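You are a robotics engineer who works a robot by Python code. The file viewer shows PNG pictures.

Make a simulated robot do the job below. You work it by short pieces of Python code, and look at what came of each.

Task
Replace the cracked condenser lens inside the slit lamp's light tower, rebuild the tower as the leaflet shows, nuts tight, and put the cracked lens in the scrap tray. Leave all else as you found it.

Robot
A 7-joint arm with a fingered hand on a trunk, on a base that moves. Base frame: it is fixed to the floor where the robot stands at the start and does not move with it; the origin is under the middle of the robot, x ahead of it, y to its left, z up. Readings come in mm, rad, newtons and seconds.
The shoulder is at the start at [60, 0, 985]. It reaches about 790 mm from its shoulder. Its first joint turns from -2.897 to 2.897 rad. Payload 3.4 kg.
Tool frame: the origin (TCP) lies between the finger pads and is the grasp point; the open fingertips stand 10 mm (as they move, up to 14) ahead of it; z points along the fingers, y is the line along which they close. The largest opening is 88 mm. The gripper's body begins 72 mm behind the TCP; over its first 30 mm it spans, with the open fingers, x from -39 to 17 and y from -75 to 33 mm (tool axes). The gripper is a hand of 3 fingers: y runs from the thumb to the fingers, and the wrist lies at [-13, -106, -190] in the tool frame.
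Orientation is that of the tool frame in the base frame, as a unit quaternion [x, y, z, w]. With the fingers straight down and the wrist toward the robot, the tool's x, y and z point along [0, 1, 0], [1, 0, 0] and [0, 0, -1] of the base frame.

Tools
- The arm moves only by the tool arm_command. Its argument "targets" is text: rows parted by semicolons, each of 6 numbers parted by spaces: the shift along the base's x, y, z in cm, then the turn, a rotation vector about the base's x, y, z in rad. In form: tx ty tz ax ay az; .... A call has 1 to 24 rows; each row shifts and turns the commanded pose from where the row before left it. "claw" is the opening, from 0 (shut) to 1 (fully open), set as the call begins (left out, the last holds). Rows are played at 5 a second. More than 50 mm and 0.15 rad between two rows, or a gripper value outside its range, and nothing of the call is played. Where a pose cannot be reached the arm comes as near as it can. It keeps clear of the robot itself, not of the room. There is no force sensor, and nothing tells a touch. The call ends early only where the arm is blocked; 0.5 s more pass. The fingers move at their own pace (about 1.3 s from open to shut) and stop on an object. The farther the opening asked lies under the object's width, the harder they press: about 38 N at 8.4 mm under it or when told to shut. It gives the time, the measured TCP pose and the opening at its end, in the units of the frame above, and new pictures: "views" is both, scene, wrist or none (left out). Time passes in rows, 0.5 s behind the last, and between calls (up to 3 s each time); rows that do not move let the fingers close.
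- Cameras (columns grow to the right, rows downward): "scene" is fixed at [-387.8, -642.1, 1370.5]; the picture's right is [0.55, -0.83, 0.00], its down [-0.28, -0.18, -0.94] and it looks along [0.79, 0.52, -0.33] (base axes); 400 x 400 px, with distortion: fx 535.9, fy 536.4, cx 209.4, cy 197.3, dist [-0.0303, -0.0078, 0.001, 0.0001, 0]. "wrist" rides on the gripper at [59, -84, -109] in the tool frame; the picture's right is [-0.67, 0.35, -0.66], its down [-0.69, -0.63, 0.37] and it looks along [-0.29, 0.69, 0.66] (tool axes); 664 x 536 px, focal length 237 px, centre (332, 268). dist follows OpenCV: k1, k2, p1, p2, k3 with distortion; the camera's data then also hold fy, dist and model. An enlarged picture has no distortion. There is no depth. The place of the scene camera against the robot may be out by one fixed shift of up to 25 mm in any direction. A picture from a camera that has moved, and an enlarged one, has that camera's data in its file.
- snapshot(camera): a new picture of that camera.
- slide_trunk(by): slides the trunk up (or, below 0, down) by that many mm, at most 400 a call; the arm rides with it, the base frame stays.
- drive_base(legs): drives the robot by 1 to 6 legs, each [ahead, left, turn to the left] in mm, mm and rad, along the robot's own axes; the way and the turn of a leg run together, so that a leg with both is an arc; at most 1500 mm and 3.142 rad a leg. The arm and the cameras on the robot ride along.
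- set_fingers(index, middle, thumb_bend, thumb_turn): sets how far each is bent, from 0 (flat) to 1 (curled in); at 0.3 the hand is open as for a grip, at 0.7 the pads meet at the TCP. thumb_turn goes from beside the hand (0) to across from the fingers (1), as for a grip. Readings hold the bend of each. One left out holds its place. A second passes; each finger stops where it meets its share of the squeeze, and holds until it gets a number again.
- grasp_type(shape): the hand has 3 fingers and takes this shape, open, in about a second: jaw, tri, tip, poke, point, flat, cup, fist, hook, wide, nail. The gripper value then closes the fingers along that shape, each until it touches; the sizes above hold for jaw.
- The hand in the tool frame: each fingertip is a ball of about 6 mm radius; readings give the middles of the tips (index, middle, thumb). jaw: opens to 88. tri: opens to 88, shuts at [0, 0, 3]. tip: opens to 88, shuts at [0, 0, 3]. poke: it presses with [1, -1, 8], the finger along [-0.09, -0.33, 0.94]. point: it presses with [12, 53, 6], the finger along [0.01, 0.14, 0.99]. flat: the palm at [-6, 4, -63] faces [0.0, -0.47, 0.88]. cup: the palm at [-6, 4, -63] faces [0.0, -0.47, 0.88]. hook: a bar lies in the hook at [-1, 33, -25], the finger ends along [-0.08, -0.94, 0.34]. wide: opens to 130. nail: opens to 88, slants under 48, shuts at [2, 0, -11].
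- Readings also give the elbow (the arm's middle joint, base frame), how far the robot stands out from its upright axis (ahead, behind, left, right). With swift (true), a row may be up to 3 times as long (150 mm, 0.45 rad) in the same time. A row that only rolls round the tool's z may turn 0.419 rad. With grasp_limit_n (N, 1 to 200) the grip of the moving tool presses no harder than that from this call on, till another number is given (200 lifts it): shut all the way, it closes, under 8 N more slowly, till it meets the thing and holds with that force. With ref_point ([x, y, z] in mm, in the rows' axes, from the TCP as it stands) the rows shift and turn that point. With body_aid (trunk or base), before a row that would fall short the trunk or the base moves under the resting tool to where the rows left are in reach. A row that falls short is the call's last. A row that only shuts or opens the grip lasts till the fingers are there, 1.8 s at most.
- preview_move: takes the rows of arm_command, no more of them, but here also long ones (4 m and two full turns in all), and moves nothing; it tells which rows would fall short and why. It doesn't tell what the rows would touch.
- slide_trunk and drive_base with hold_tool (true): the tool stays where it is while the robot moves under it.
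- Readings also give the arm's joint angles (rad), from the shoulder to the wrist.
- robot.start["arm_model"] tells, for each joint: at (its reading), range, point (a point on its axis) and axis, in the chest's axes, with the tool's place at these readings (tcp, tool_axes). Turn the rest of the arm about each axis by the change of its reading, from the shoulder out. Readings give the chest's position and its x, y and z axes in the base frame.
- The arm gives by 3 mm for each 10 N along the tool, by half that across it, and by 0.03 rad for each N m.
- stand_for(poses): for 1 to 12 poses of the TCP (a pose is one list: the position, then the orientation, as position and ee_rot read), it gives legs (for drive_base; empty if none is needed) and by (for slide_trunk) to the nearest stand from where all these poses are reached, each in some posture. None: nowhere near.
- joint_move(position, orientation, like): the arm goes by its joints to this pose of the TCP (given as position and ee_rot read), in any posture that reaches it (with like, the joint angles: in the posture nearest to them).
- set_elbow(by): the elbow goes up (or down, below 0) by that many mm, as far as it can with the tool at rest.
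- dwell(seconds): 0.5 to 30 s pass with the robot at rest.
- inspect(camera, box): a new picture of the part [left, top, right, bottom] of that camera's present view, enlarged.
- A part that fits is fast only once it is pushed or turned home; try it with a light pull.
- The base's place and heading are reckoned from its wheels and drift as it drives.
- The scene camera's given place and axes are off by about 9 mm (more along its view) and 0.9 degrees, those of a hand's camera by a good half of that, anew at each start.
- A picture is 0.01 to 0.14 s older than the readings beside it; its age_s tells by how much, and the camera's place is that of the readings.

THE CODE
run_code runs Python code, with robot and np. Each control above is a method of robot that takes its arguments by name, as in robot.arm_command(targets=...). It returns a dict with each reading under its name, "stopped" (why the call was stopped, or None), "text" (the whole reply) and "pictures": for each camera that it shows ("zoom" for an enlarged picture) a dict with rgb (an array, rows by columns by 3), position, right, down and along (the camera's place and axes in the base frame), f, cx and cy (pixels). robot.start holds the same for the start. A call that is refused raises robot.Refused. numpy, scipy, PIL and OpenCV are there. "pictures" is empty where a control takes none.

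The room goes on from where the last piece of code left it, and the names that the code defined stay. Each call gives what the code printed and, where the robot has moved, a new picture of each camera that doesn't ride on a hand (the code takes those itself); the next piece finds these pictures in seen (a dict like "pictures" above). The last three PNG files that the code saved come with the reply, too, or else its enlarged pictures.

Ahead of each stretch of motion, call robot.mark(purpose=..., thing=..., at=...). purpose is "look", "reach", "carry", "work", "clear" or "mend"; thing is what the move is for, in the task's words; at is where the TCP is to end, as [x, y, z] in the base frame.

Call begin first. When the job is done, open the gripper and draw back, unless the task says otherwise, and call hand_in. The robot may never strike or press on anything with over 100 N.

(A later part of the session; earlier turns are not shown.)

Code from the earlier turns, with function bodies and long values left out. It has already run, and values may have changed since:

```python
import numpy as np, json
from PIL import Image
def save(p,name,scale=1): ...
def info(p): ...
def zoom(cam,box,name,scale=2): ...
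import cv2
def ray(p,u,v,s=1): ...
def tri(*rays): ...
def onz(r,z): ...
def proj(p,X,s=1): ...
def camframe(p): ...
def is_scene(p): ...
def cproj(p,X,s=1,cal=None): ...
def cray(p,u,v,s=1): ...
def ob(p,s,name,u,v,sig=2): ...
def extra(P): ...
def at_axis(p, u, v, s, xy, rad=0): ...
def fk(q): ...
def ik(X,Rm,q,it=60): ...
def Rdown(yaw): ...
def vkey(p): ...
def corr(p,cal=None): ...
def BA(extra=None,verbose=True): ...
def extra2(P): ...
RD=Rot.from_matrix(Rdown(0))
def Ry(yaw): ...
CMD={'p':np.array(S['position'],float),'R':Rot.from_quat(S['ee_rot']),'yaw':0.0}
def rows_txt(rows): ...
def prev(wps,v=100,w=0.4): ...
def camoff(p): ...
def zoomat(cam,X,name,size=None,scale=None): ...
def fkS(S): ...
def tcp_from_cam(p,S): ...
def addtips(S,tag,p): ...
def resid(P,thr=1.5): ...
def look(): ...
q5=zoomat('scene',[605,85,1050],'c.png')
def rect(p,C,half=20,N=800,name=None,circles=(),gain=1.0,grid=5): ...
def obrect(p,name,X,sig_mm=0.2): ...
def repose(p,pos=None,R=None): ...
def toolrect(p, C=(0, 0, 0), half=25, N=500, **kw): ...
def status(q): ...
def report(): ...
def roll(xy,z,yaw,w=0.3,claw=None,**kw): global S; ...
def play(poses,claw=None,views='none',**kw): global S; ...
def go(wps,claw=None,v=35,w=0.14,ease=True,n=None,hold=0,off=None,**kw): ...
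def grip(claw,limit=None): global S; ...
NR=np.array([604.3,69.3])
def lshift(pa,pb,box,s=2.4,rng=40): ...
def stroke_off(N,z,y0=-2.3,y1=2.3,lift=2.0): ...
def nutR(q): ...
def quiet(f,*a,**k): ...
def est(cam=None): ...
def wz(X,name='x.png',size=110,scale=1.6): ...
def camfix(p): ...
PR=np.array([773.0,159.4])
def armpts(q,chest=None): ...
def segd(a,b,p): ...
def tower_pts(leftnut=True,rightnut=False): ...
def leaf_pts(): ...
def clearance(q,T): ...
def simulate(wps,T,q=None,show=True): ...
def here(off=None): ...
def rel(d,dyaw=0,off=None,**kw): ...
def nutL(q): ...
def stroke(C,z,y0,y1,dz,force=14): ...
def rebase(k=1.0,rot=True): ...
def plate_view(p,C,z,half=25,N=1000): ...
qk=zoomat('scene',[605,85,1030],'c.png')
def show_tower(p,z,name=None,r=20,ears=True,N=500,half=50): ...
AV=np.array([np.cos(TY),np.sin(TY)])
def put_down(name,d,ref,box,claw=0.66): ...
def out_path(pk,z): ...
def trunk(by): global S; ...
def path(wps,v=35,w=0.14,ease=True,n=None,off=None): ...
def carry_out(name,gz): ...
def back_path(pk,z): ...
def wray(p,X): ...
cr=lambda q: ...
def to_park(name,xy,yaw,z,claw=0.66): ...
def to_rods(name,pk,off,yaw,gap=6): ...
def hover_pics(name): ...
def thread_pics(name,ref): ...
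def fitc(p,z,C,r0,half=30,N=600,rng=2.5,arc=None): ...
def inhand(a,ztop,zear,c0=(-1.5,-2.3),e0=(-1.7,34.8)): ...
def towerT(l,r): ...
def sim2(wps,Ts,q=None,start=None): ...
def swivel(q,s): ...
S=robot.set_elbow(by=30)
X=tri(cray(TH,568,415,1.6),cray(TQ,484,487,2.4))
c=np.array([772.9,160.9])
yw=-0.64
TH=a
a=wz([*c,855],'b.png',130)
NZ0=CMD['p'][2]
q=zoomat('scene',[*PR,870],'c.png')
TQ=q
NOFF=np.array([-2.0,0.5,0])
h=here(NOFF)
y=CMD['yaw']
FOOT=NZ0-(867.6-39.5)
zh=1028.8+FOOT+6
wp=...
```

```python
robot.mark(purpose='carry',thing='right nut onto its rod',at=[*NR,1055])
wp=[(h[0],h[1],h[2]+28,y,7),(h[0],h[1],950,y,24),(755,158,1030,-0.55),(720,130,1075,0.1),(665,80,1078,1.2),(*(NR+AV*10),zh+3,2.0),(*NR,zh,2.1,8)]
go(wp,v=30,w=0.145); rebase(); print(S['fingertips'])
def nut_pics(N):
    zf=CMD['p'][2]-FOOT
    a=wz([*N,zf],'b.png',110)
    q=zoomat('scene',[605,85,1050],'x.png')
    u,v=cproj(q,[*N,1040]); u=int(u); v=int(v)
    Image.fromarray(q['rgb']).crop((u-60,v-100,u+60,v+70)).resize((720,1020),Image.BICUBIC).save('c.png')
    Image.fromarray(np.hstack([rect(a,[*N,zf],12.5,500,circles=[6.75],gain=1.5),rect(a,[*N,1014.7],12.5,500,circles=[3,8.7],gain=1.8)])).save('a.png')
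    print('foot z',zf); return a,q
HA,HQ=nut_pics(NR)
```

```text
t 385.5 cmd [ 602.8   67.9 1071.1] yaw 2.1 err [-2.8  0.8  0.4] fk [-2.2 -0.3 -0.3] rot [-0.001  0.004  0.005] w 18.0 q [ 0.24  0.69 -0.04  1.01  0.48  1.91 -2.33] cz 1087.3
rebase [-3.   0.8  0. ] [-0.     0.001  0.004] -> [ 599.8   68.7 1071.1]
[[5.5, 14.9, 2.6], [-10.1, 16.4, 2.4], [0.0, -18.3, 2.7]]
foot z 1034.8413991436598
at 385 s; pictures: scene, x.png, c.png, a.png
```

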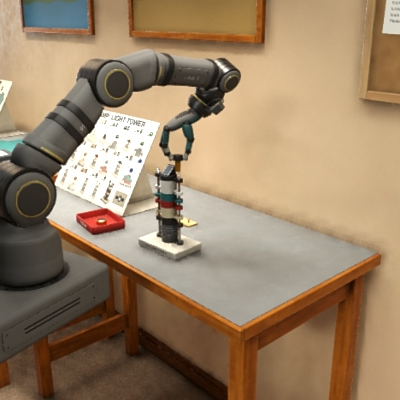

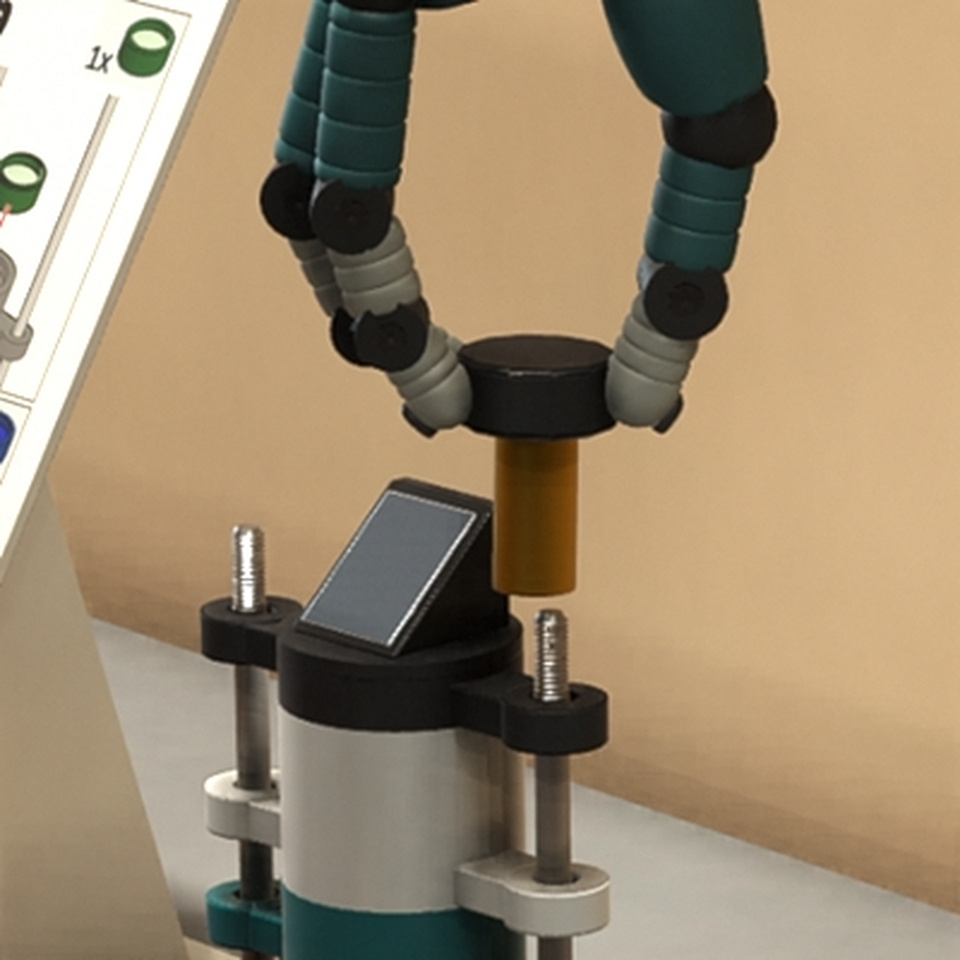

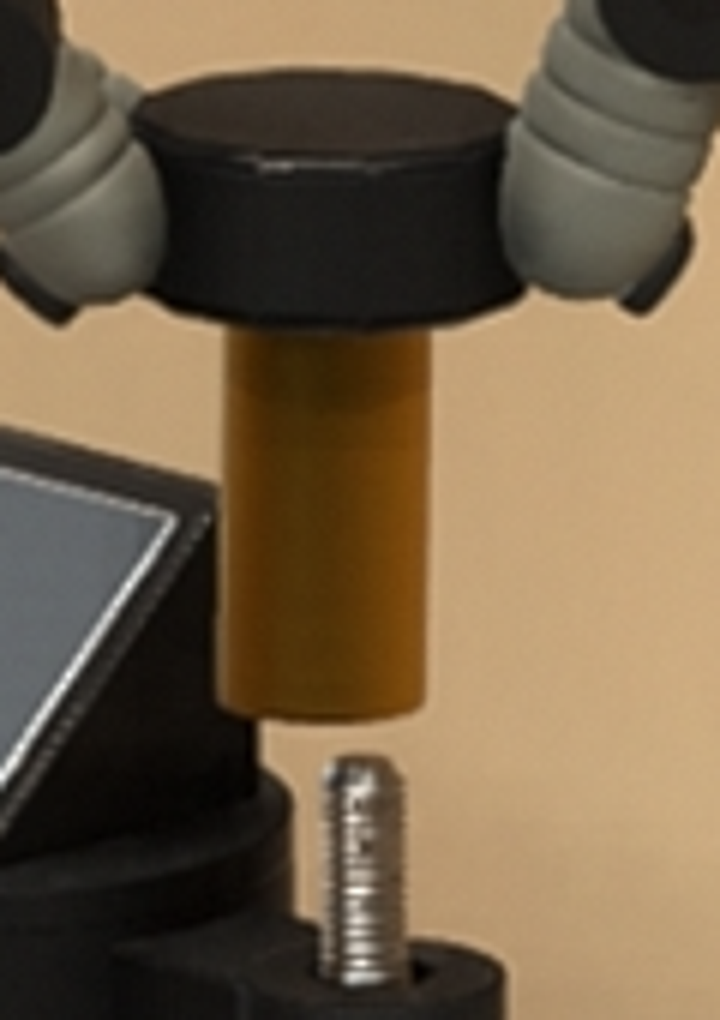

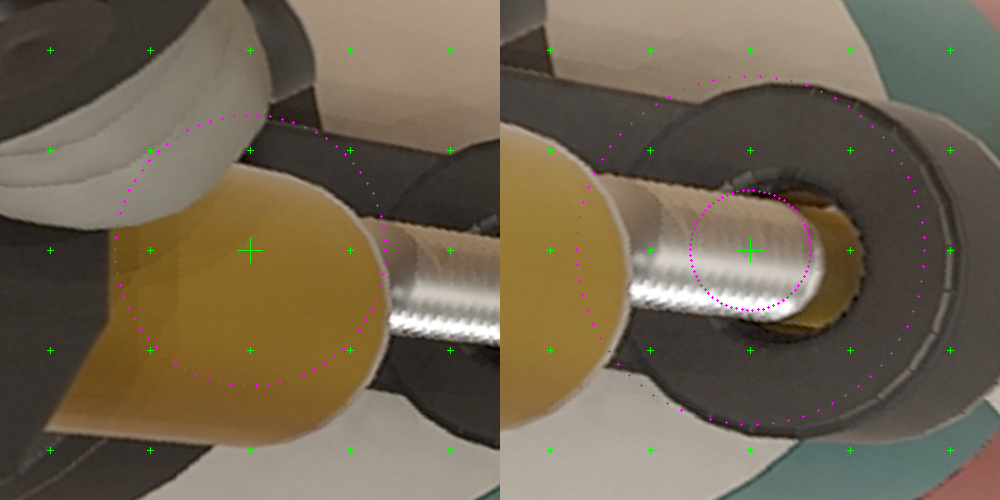

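```python
h=here(); y=CMD['yaw']
go([(h[0]+2.4,h[1]-1.1,h[2]-2.0,y)],n=2); rebase()
HA,HQ=nut_pics(NR); print(here())
```

```text
t 386.2 cmd [ 602.2   67.6 1069.1] yaw 2.1 err [ 1.4 -1.   0.5] fk [ 1.5 -1.8  0.1] rot [-0.001  0.004 -0.001] w 18.0 q [ 0.24  0.7  -0.04  0.99  0.48  1.91 -2.33] cz 1087.3
rebase [ 0.7 -0.9  0.1] [ 0.001  0.003 -0.002] -> [ 603.    66.6 1069.2]
foot z 1032.969693225247
[ 604.4210306    68.05936975 1069.23149074]
at 386 s; pictures: scene, x.png, c.png, a.png
```

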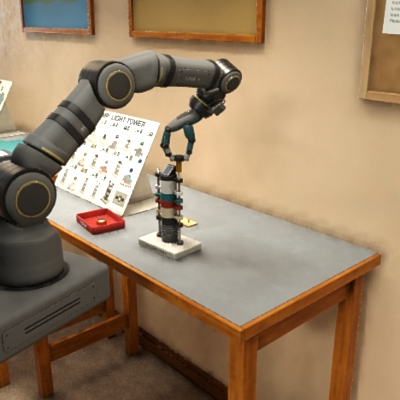

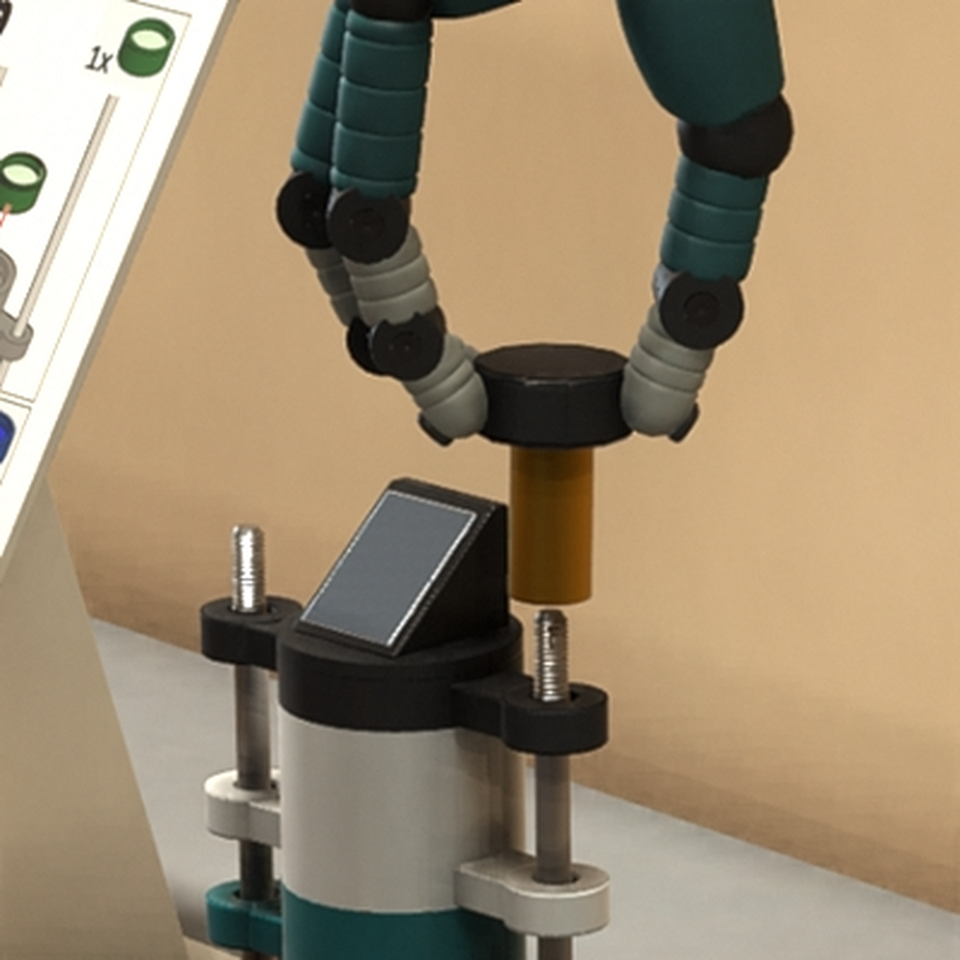

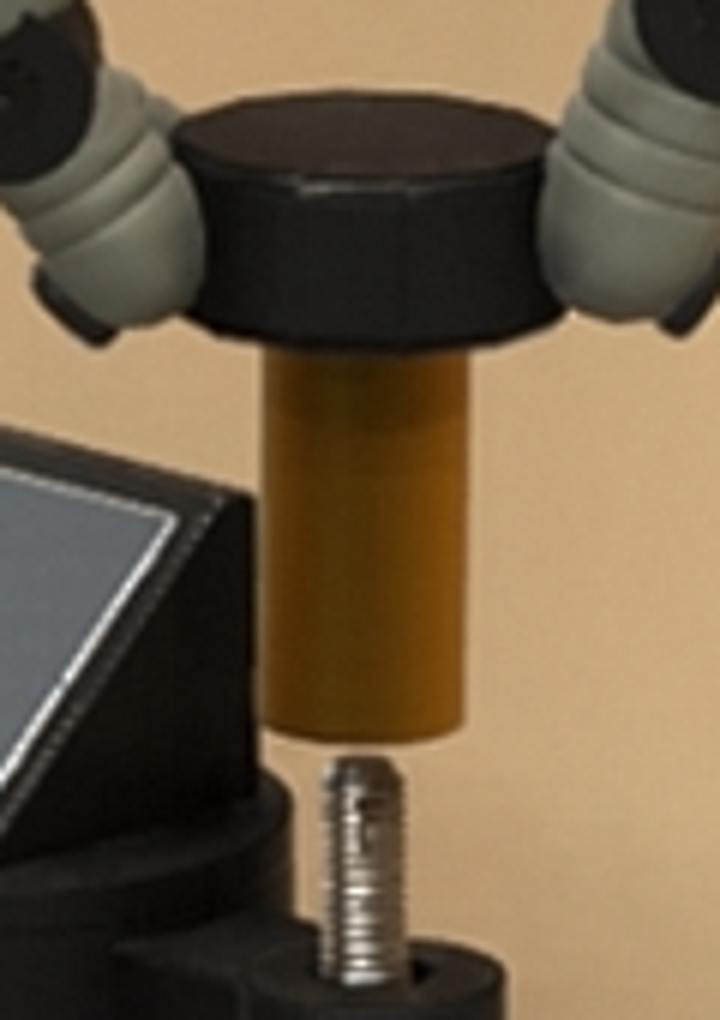

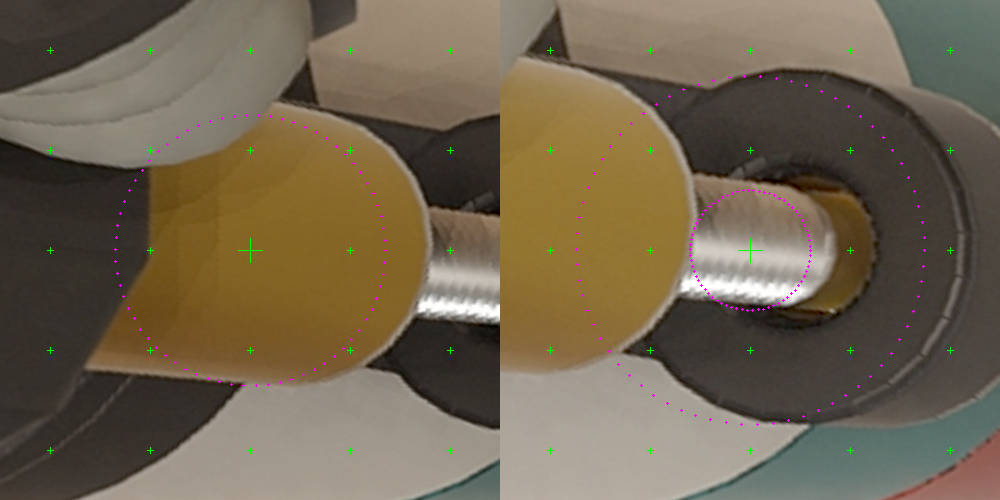

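```python
h=here(); y=CMD['yaw']
go([(h[0],h[1]+0.2,h[2]-6,y,2.2),(h[0]-0.1,h[1]+0.3,h[2]-13.2,y,3)],v=3); rebase()
q=zoomat('scene',[605,85,1050],'a.png'); print('R knob',nutR(q),'tower',lshift(qk,q,(500,755,600,820)))
a=wz([*NR,1030],'b.png',110); print(here())
Image.fromarray(q5['rgb']).resize((960,960),Image.BICUBIC).save('c.png')
```

```text
t 388.1 cmd [ 602.9   66.9 1056. ] yaw 2.1 err [-0.5 -0.8  0.1] fk [ 0.6 -0.6 -0.6] rot [-0.002  0.006  0.001] w 17.8 q [ 0.24  0.71 -0.04  1.02  0.48  1.88 -2.34] cz 1087.3
rebase [-0.3 -0.2 -0.4] [0.    0.005 0.001] -> [ 602.6   66.7 1055.7]
R knob [3.79 4.44 0.98] tower [-0.09  0.06  0.96]
[ 604.04843635   68.18092991 1055.65115759]
at 388 s; pictures: scene, a.png, b.png, c.png
```

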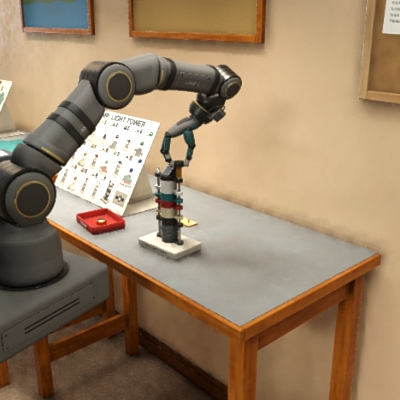

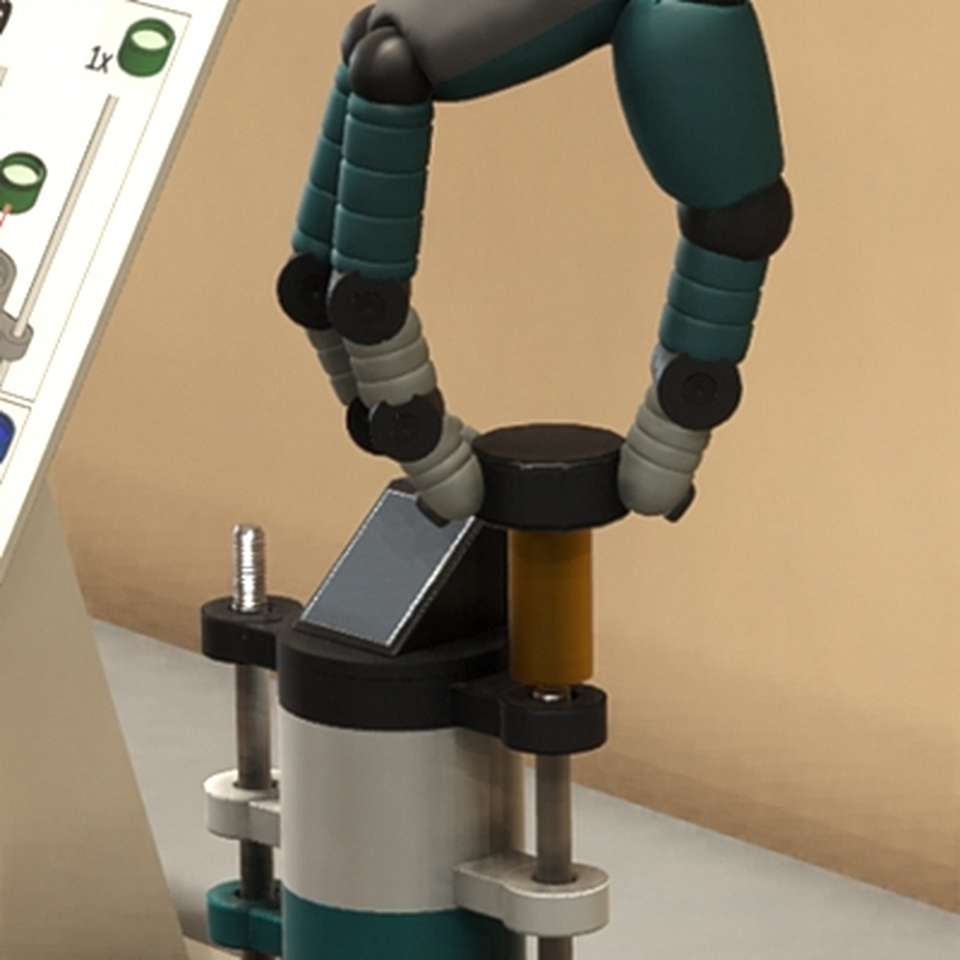

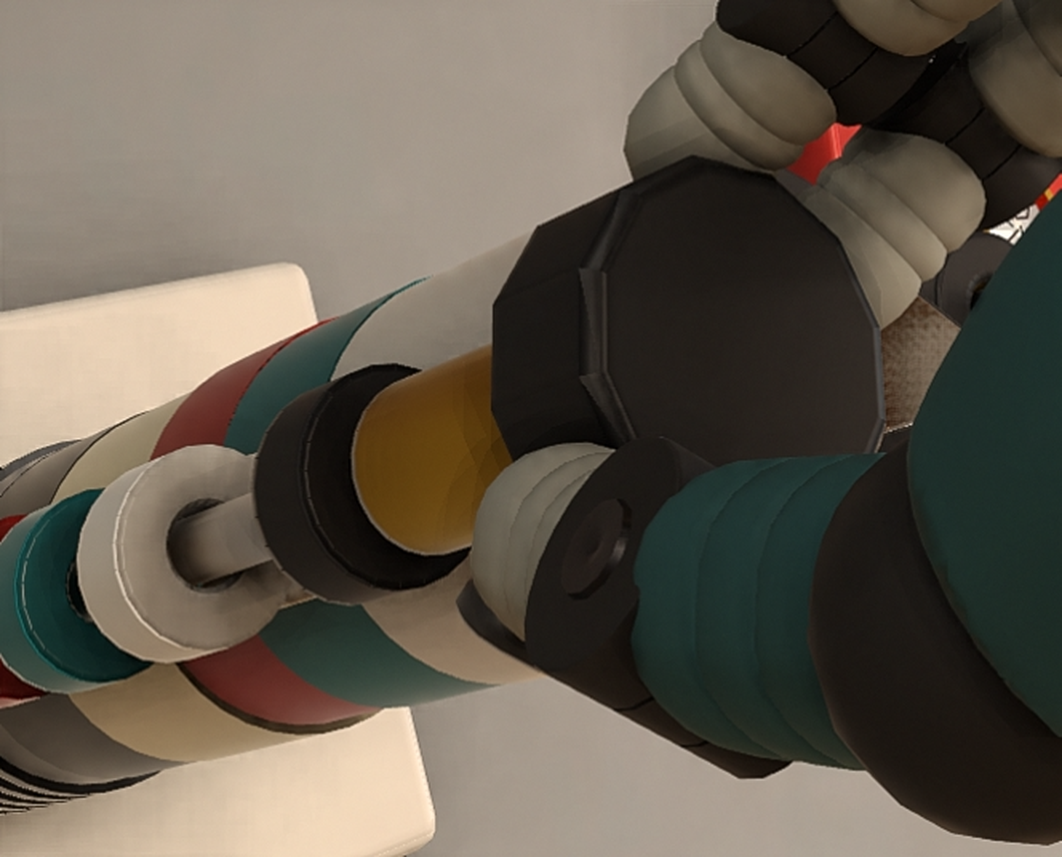

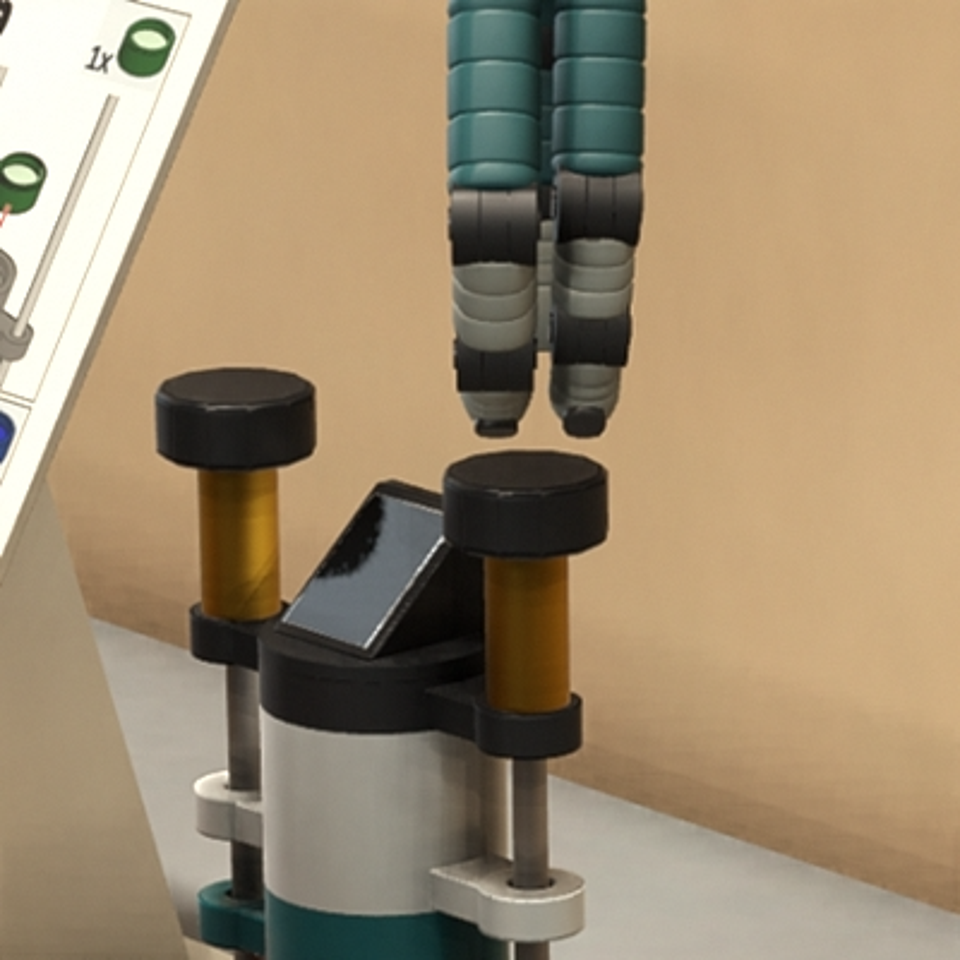

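```python
OFF=np.array([-1.8,-0.3,0]); h=here(); print(h)
robot.mark(purpose='work',thing='right nut, screw it down',at=[*NR,1051])
CR=np.array([604.3,68.9])
go([(h[0],h[1],h[2]-0.7,CMD['yaw']-0.14),(*CR,h[2]-1.4,-2.25)],w=0.148); rebase(); print(S['fingertips'])
q=zoomat('scene',[605,85,1050],'a.png'); print('R knob',nutR(q),'tower',lshift(qk,q,(500,755,600,820)),lshift(qk,q,(205,655,275,720)))
a=wz([*NR,1045],'b.png',110); print(here())
```

```text
[ 604.28222977   67.39014595 1055.64999159]
t 395.1 cmd [ 605.5   67.5 1054.2] yaw -2.25 err [ 0.3 -1.1 -1.6] fk [ 1.1 -1.2 -0. ] rot [ 0.002 -0.001  0.005] w 19.5 q [-0.15  0.61 -0.1   1.2  -0.42  1.78  2.31] cz 1086.8
rebase [ 0.4 -0.5 -0.7] [ 0.001 -0.001  0.004] -> [ 605.9   67.1 1053.6]
[[4.3, 14.6, 4.1], [-8.8, 16.1, 2.7], [0.6, -16.9, 3.2]]
R knob [ 3.41 -1.09  0.73] tower [-0.19 -0.04  0.95] [0.   0.06 0.98]
[ 604.68971479   68.42060929 1053.59652536]
at 395 s; pictures: scene, a.png, b.png
```

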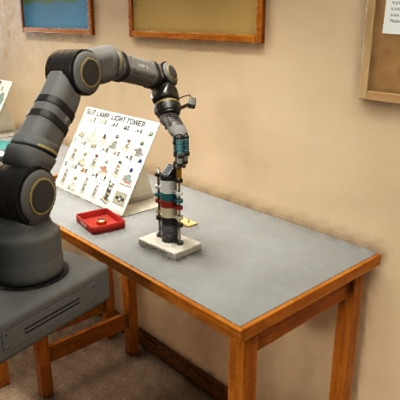

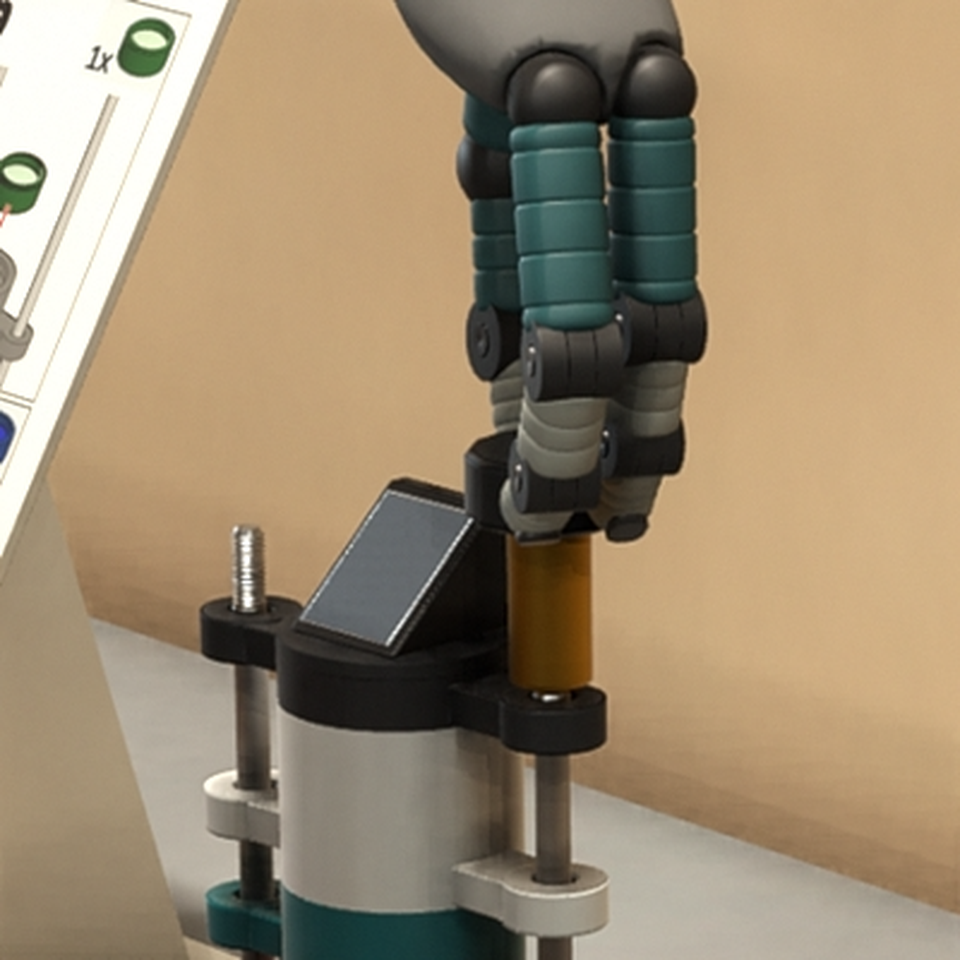

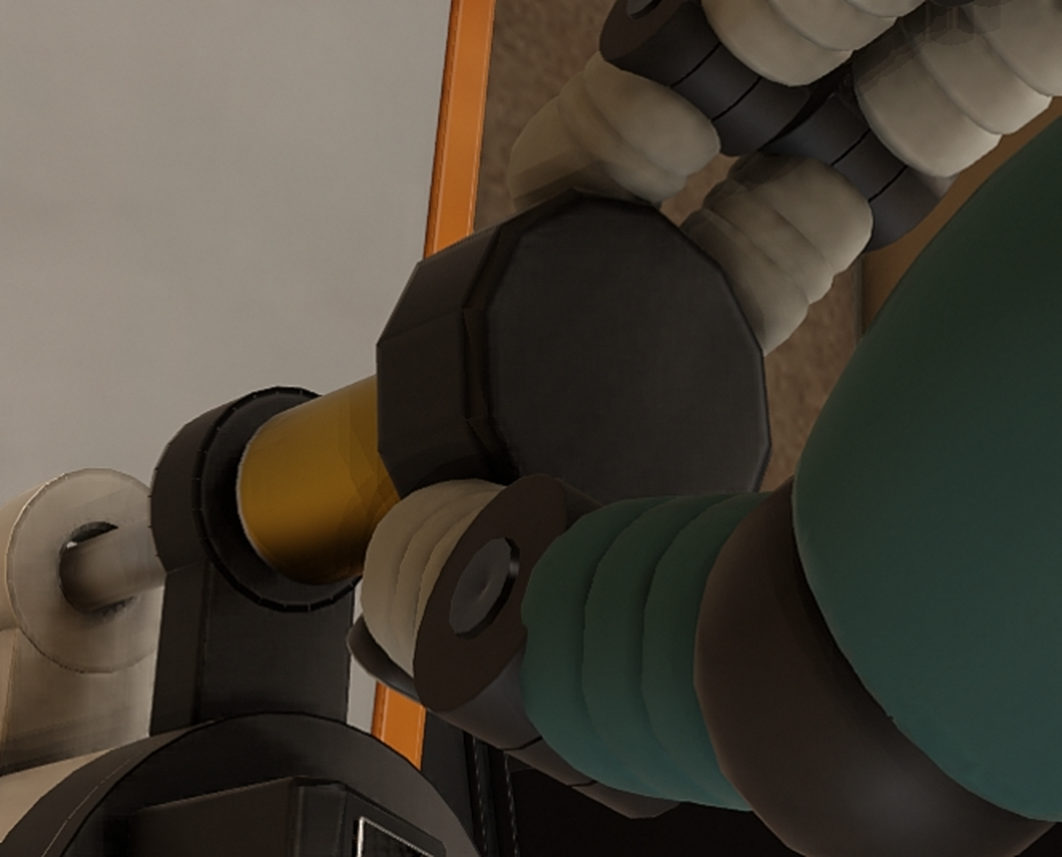

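```python
def tower_state(q): return lshift(qk,q,(500,755,600,820))[:2],lshift(qk,q,(205,655,275,720))[:2]
def wind(C,z,y0):
    roll(C,z,y0,w=0.3,claw=0.45) if False else None
    grip(0.45); roll(C,z,y0,w=0.3); rebase(0.6)
def turn(C,z,y0,y1,dz,force=14):
    go([(*C,z,y0)],claw=0.0,n=1,hold=3,grasp_limit_n=force)
    go([(*C,z+dz,y1)],w=0.148)
LOG=[]
hR=3.7
for k in range(2):
    z=1051.1+hR
    quiet(wind,CR,z,2.2)
    q=zoomat('scene',[605,85,1050],'a.png'); m=nutR(q); print('before stroke: knob',m,'tower',tower_state(q),'hand',here().round(1)); LOG.append(q)
    if m[2]<0.9 or abs(m[1]-hR)>0.45: print('unexpected'); break
    hR=m[1]
    quiet(turn,CR,1051.1+hR,2.2,-2.25,-0.75); quiet(rebase,0.6); hR-=0.71
    q=zoomat('scene',[605,85,1050],'c.png'); print('after: tower',tower_state(q),'hand',here().round(1),S['gripper_width'],S['joint angles'])
a=wz([*NR,1045],'b.png',110)
```

```text
rebase [1.1 0.8 1.4] [-0.001 -0.007  0.002] -> [ 603.3   68.5 1055.6]
before stroke: knob [3.6  3.65 0.99] tower (array([-0.19, -0.04]), array([-0.09,  0.06])) hand [ 605.    69.4 1055.6]
t 409.0 cmd [ 605.5   67.5 1054. ] yaw -2.25 err [-0.8 -1.1  1.5] fk [ 0.6 -0.3  2. ] rot [-0.006  0.002  0.   ] w 17.6 q [-0.16  0.61 -0.1   1.2  -0.42  1.78  2.31] cz 1089.1
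rebase [-0.3 -0.4  1.8] [-0.004  0.001 -0.002] -> [ 605.3   67.3 1055.1]
after: tower (array([-0.19, -0.04]), array([0.  , 0.06])) hand [ 604.1   68.6 1055.1] 17.6 [-0.159, 0.606, -0.105, 1.201, -0.415, 1.784, 2.314]
rebase [ 1.3  0.7 -0.2] [-0.    -0.003 -0.005] -> [ 603.4   68.5 1053.9]
before stroke: knob [3.6  3.06 0.98] tower (array([-0.19, -0.04]), array([-0.09,  0.06])) hand [ 605.1   69.3 1053.9]
t 423.7 cmd [ 605.5   67.5 1053.4] yaw -2.25 err [-0.4 -0.1 -0.2] fk [ 1.1 -2.1 -0.4] rot [ 0.     0.    -0.004] w 18.6 q [-0.14  0.61 -0.08  1.2  -0.42  1.79  2.33] cz 1088.1
rebase [ 0.5 -0.9 -0.4] [ 0.001  0.002 -0.005] -> [ 605.8   67.  1053.2]
after: tower (array([-0.19, -0.04]), array([-0.09,  0.06])) hand [ 604.6   68.4 1053.2] 18.6 [-0.138, 0.607, -0.075, 1.203, -0.424, 1.787, 2.327]
at 424 s; pictures: scene, a.png, c.png, b.png
```

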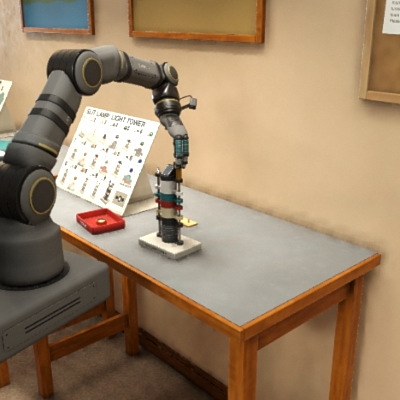

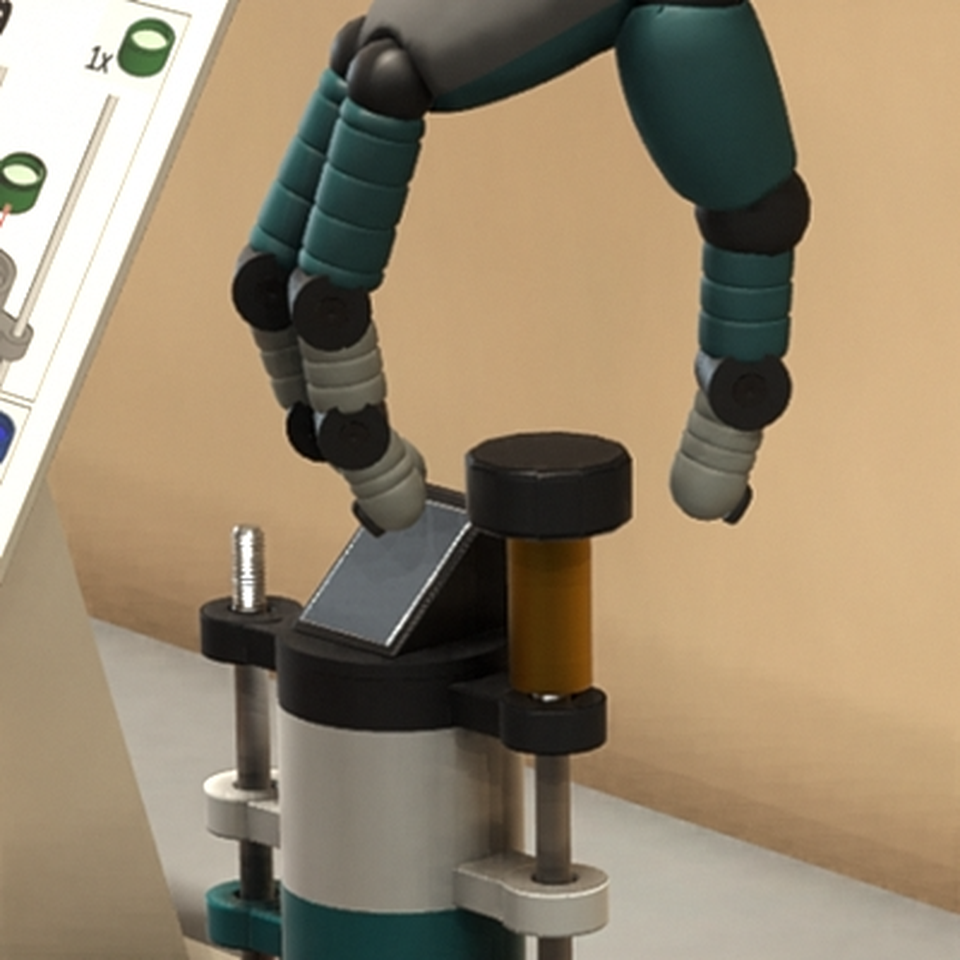

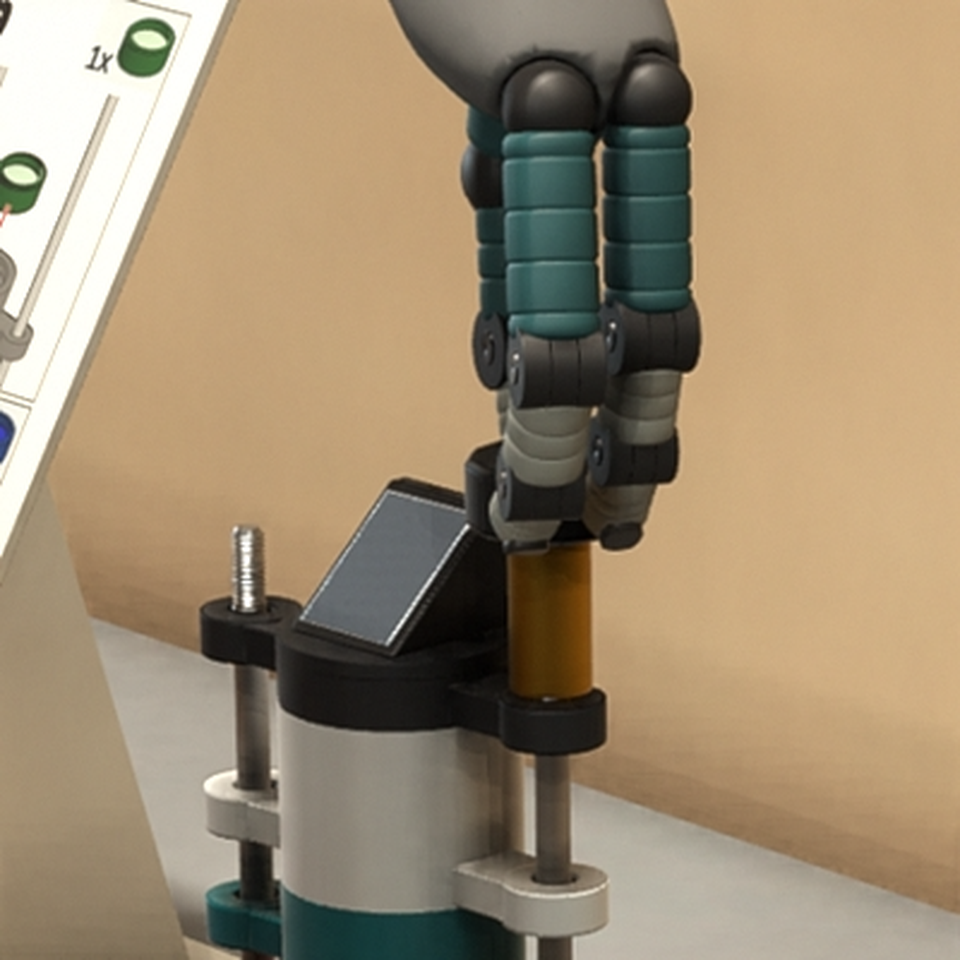

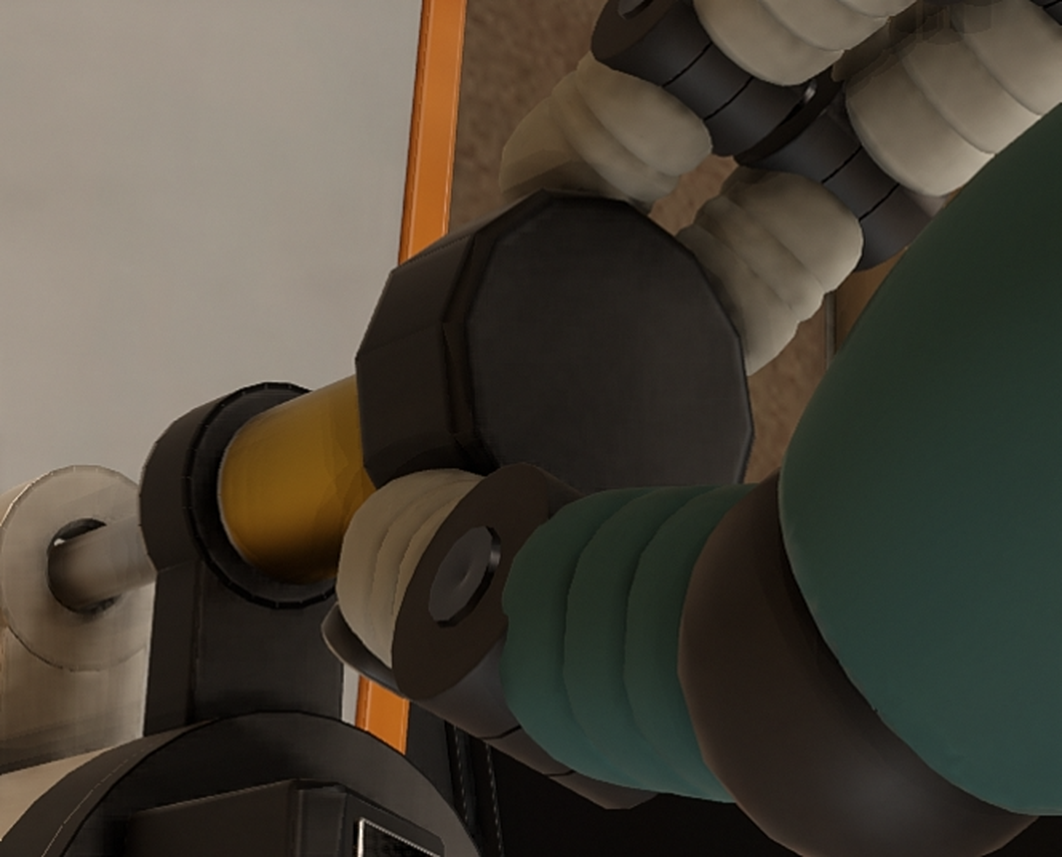

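```python
for k in range(3):
    z=1050.7+hR
    quiet(wind,CR,z,2.2)
    q=zoomat('scene',[605,85,1050],'a.png'); m=nutR(q); print('before stroke: knob',m,'tower',tower_state(q),'hand',here().round(1)); LOG.append(q)
    if m[2]<0.9 or abs(m[1]-hR)>0.45: print('unexpected'); break
    hR=m[1]
    if k==2: break
    quiet(turn,CR,1050.7+hR,2.2,-2.25,-0.75); quiet(rebase,0.6); hR-=0.69
    q=zoomat('scene',[605,85,1050],'c.png'); print('after: tower',tower_state(q),'hand',here().round(1),S['gripper_width'])
a=wz([*NR,1030],'b.png',110)
```

```text
rebase [-0.5  0.3  1. ] [ 0.007 -0.     0.001] -> [ 602.4   68.3 1053.7]
before stroke: knob [3.6  2.37 0.98] tower (array([-0.19, -0.04]), array([-0.09,  0.06])) hand [ 604.    69.1 1053.7]
t 438.4 cmd [ 605.5   67.5 1052.3] yaw -2.25 err [ 1.  -1.9  1.9] fk [ 1.2 -1.3  1.1] rot [-0.003 -0.001  0.008] w 18.8 q [-0.16  0.6  -0.11  1.22 -0.42  1.77  2.31] cz 1089.1
rebase [ 0.4 -1.4  0.9] [-0.003 -0.001  0.008] -> [ 605.7   66.7 1052.9]
after: tower (array([-0.28, -0.04]), array([-0.09,  0.06])) hand [ 604.5   68.1 1052.9] 18.8
rebase [-0.5  1.6  2. ] [-0.002 -0.    -0.   ] -> [ 602.3   69.  1053.6]
before stroke: knob [3.51 1.68 0.98] tower (array([-0.28, -0.04]), array([-0.09,  0.06])) hand [ 604.    69.8 1053.6]
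t 452.3 cmd [ 605.5   67.5 1051.6] yaw -2.25 err [-0.4 -0.7  0.4] fk [-0.7 -0.6 -0.7] rot [-0.001 -0.004 -0.002] w 20.2 q [-0.18  0.6  -0.14  1.22 -0.4   1.76  2.32] cz 1088.3
rebase [-1.2 -0.2 -0.5] [-0.001 -0.004 -0.004] -> [ 604.8   67.4 1051.3]
after: tower (array([-0.28, -0.04]), array([-0.09,  0.06])) hand [ 603.6   68.8 1051.3] 20.2
rebase [0.9 1.2 0.9] [-0.     0.     0.004] -> [ 603.2   68.8 1052.2]
before stroke: knob [3.51 0.99 0.99] tower (array([-0.28, -0.04]), array([-0.09,  0.06])) hand [ 604.8   69.7 1052.2]
at 457 s; pictures: scene, c.png, a.png, b.png
```

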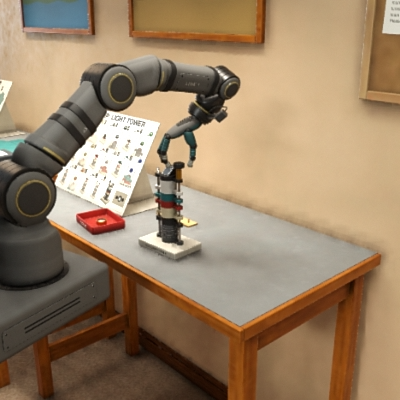

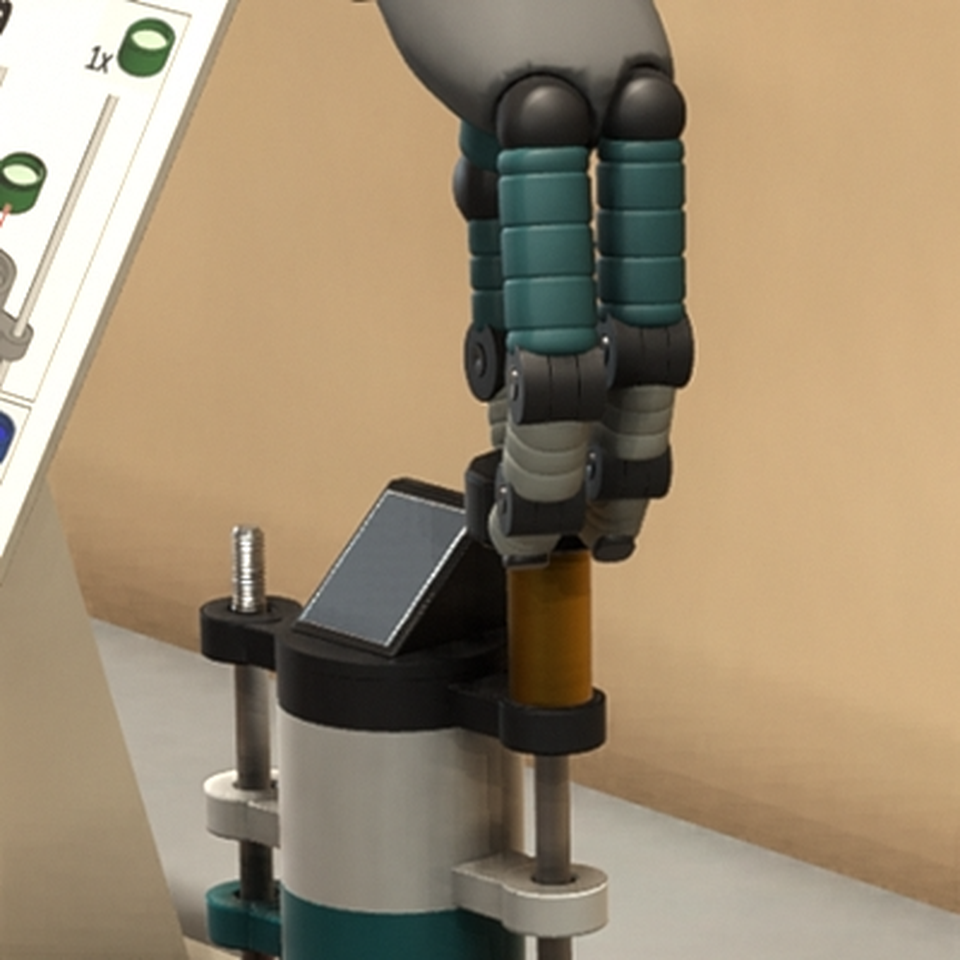

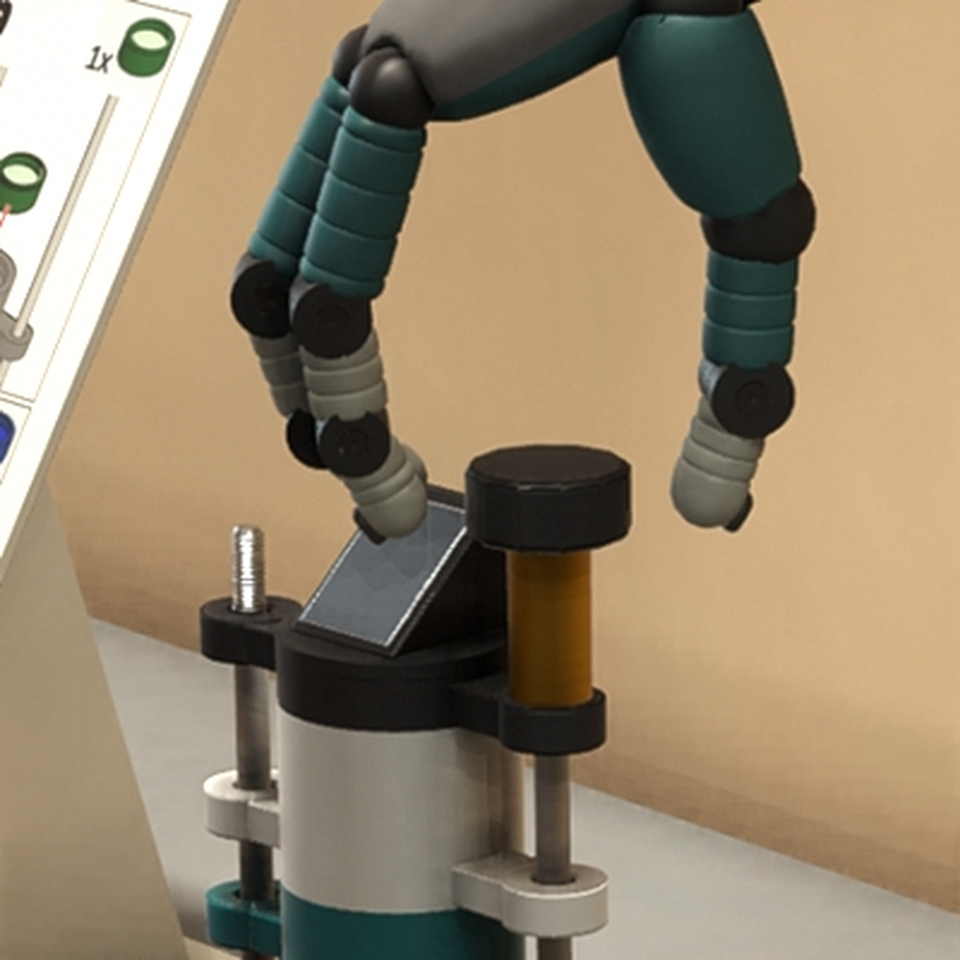

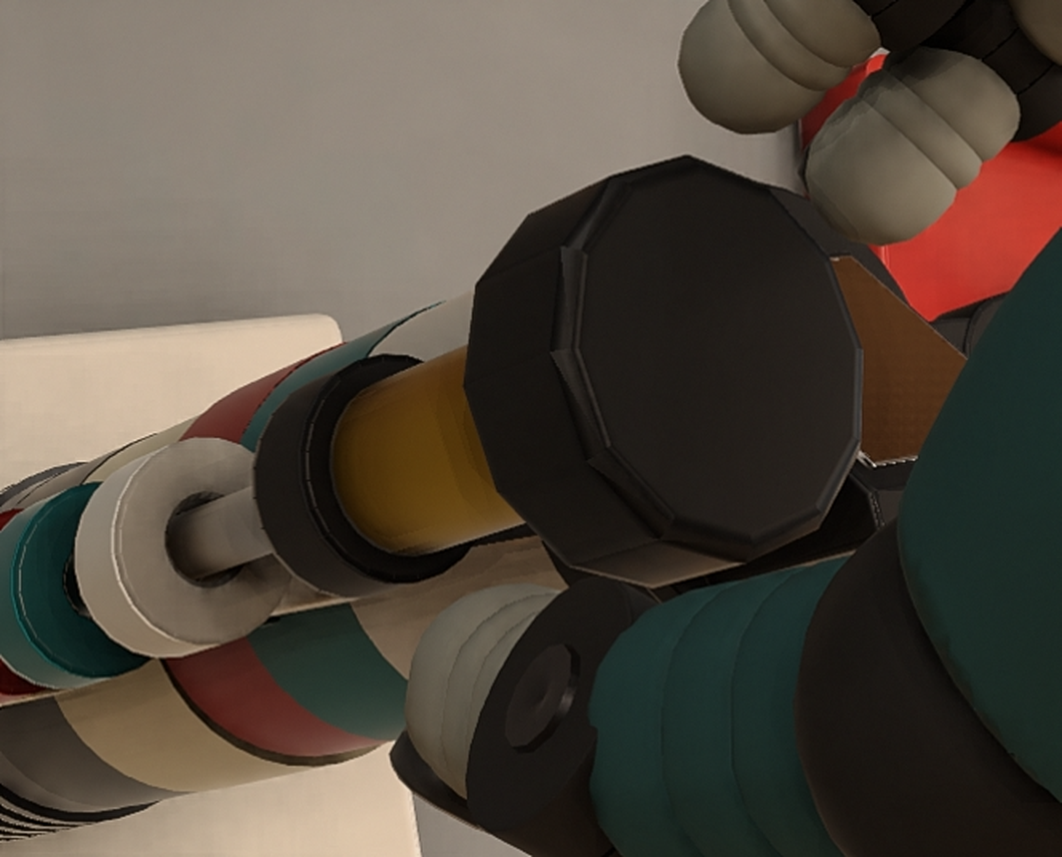

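```python
def knob_angle(a,zt=3.3,name=None):
    pt=repose(a,np.zeros(3),RD); N=600; half=20; k=N/(2*half)
    im=rect(pt,[-0.3,-1.8,zt],half,N,name,grid=0,gain=1.8).astype(np.float32).mean(-1)
    g=cv2.GaussianBlur(im,(0,0),1.5); gx=cv2.Sobel(g,cv2.CV_32F,1,0); gy=cv2.Sobel(g,cv2.CV_32F,0,1)
    best=(-1,)
    t=np.linspace(-0.7,0.7,7)
    for ph in np.arange(-0.26,0.262,0.02):
        n_=ph+np.arange(-3,3)*np.pi/6   # normals, measured from image up, counter-clockwise positive
        for ap in(12.4,12.7,13.0):
            nx=-np.sin(n_)[:,None]; ny=-np.cos(n_)[:,None]; tx=-ny; ty=nx
            U=(ap*nx+t*3.3*tx)*k+N/2; V=(ap*ny+t*3.3*ty)*k+N/2
            for dx in np.arange(-2,2.01,0.2):
                for dy in np.arange(-2,2.01,0.2):
                    u=np.round(U+dx*k).astype(int); v=np.round(V+dy*k).astype(int)
                    s=np.sqrt(np.abs(gx[v,u]*nx+gy[v,u]*ny)).mean()
                    if s>best[0]: best=(round(float(s),2),round(float(ph),2),ap,round(float(-1.8-dx),1),round(float(-0.3-dy),1))
    return best
def cap_state(q): return dict(capR=lshift(qk,q,(505,605,600,645))[1],capL=lshift(qk,q,(195,490,262,555))[1],whR=lshift(qk,q,(500,755,600,820))[:2],whL=lshift(qk,q,(205,655,275,720))[:2])
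print(knob_angle(wz([*NR,1050],'x.png',110),2.4),cap_state(q))
z=1051.4
go([(*CR,z,2.2)],claw=0.0,n=1,hold=3,grasp_limit_n=14)
a0=wz([*NR,1050],'x.png',110); print(knob_angle(a0))
go([(*CR,z-0.4,-0.2)],w=0.148); rebase(0.6)
a=wz([*NR,1050],'b.png',110); print(knob_angle(a))
q=zoomat('scene',[605,85,1050],'a.png'); print(nutR(q),cap_state(q))
```

```text
(6.94, -0.1, 13.0, 0.2, -0.9) {'capR': np.float64(-0.24), 'capL': np.float64(-0.14), 'whR': array([-0.28, -0.04]), 'whL': array([-0.09,  0.06])}
t 458.8 cmd [ 602.7   68.1 1051.4] yaw 2.2 err [ 0.1 -0.1 -0.1] fk [ 1.  -0.4  0.9] rot [-0.001  0.002  0.001] w 22.7 q [ 0.22  0.74 -0.04  1.    0.44  1.91 -2.42] cz 1089.5
(6.77, -0.12, 12.7, 0.2, -1.3)
t 463.0 cmd [ 605.    70.6 1051. ] yaw -0.2 err [-0.7  0.3  1.4] fk [ 1.4 -0.7 -0.1] rot [ 0.004 -0.005 -0.003] w 19.3 q [ 0.01 -0.02 -0.1   2.06 -0.13  0.46  0.19] cz 1088.2
rebase [0.1 0.2 0.2] [ 0.003 -0.005 -0.004] -> [ 605.    70.7 1051.1]
(9.05, -0.02, 13.0, -1.6, -1.5)
[3.6  0.59 0.99] {'capR': np.float64(-0.34), 'capL': np.float64(-0.04), 'whR': array([-0.09, -0.04]), 'whL': array([-0.09,  0.06])}
at 463 s; pictures: scene, x.png, b.png, a.png
```

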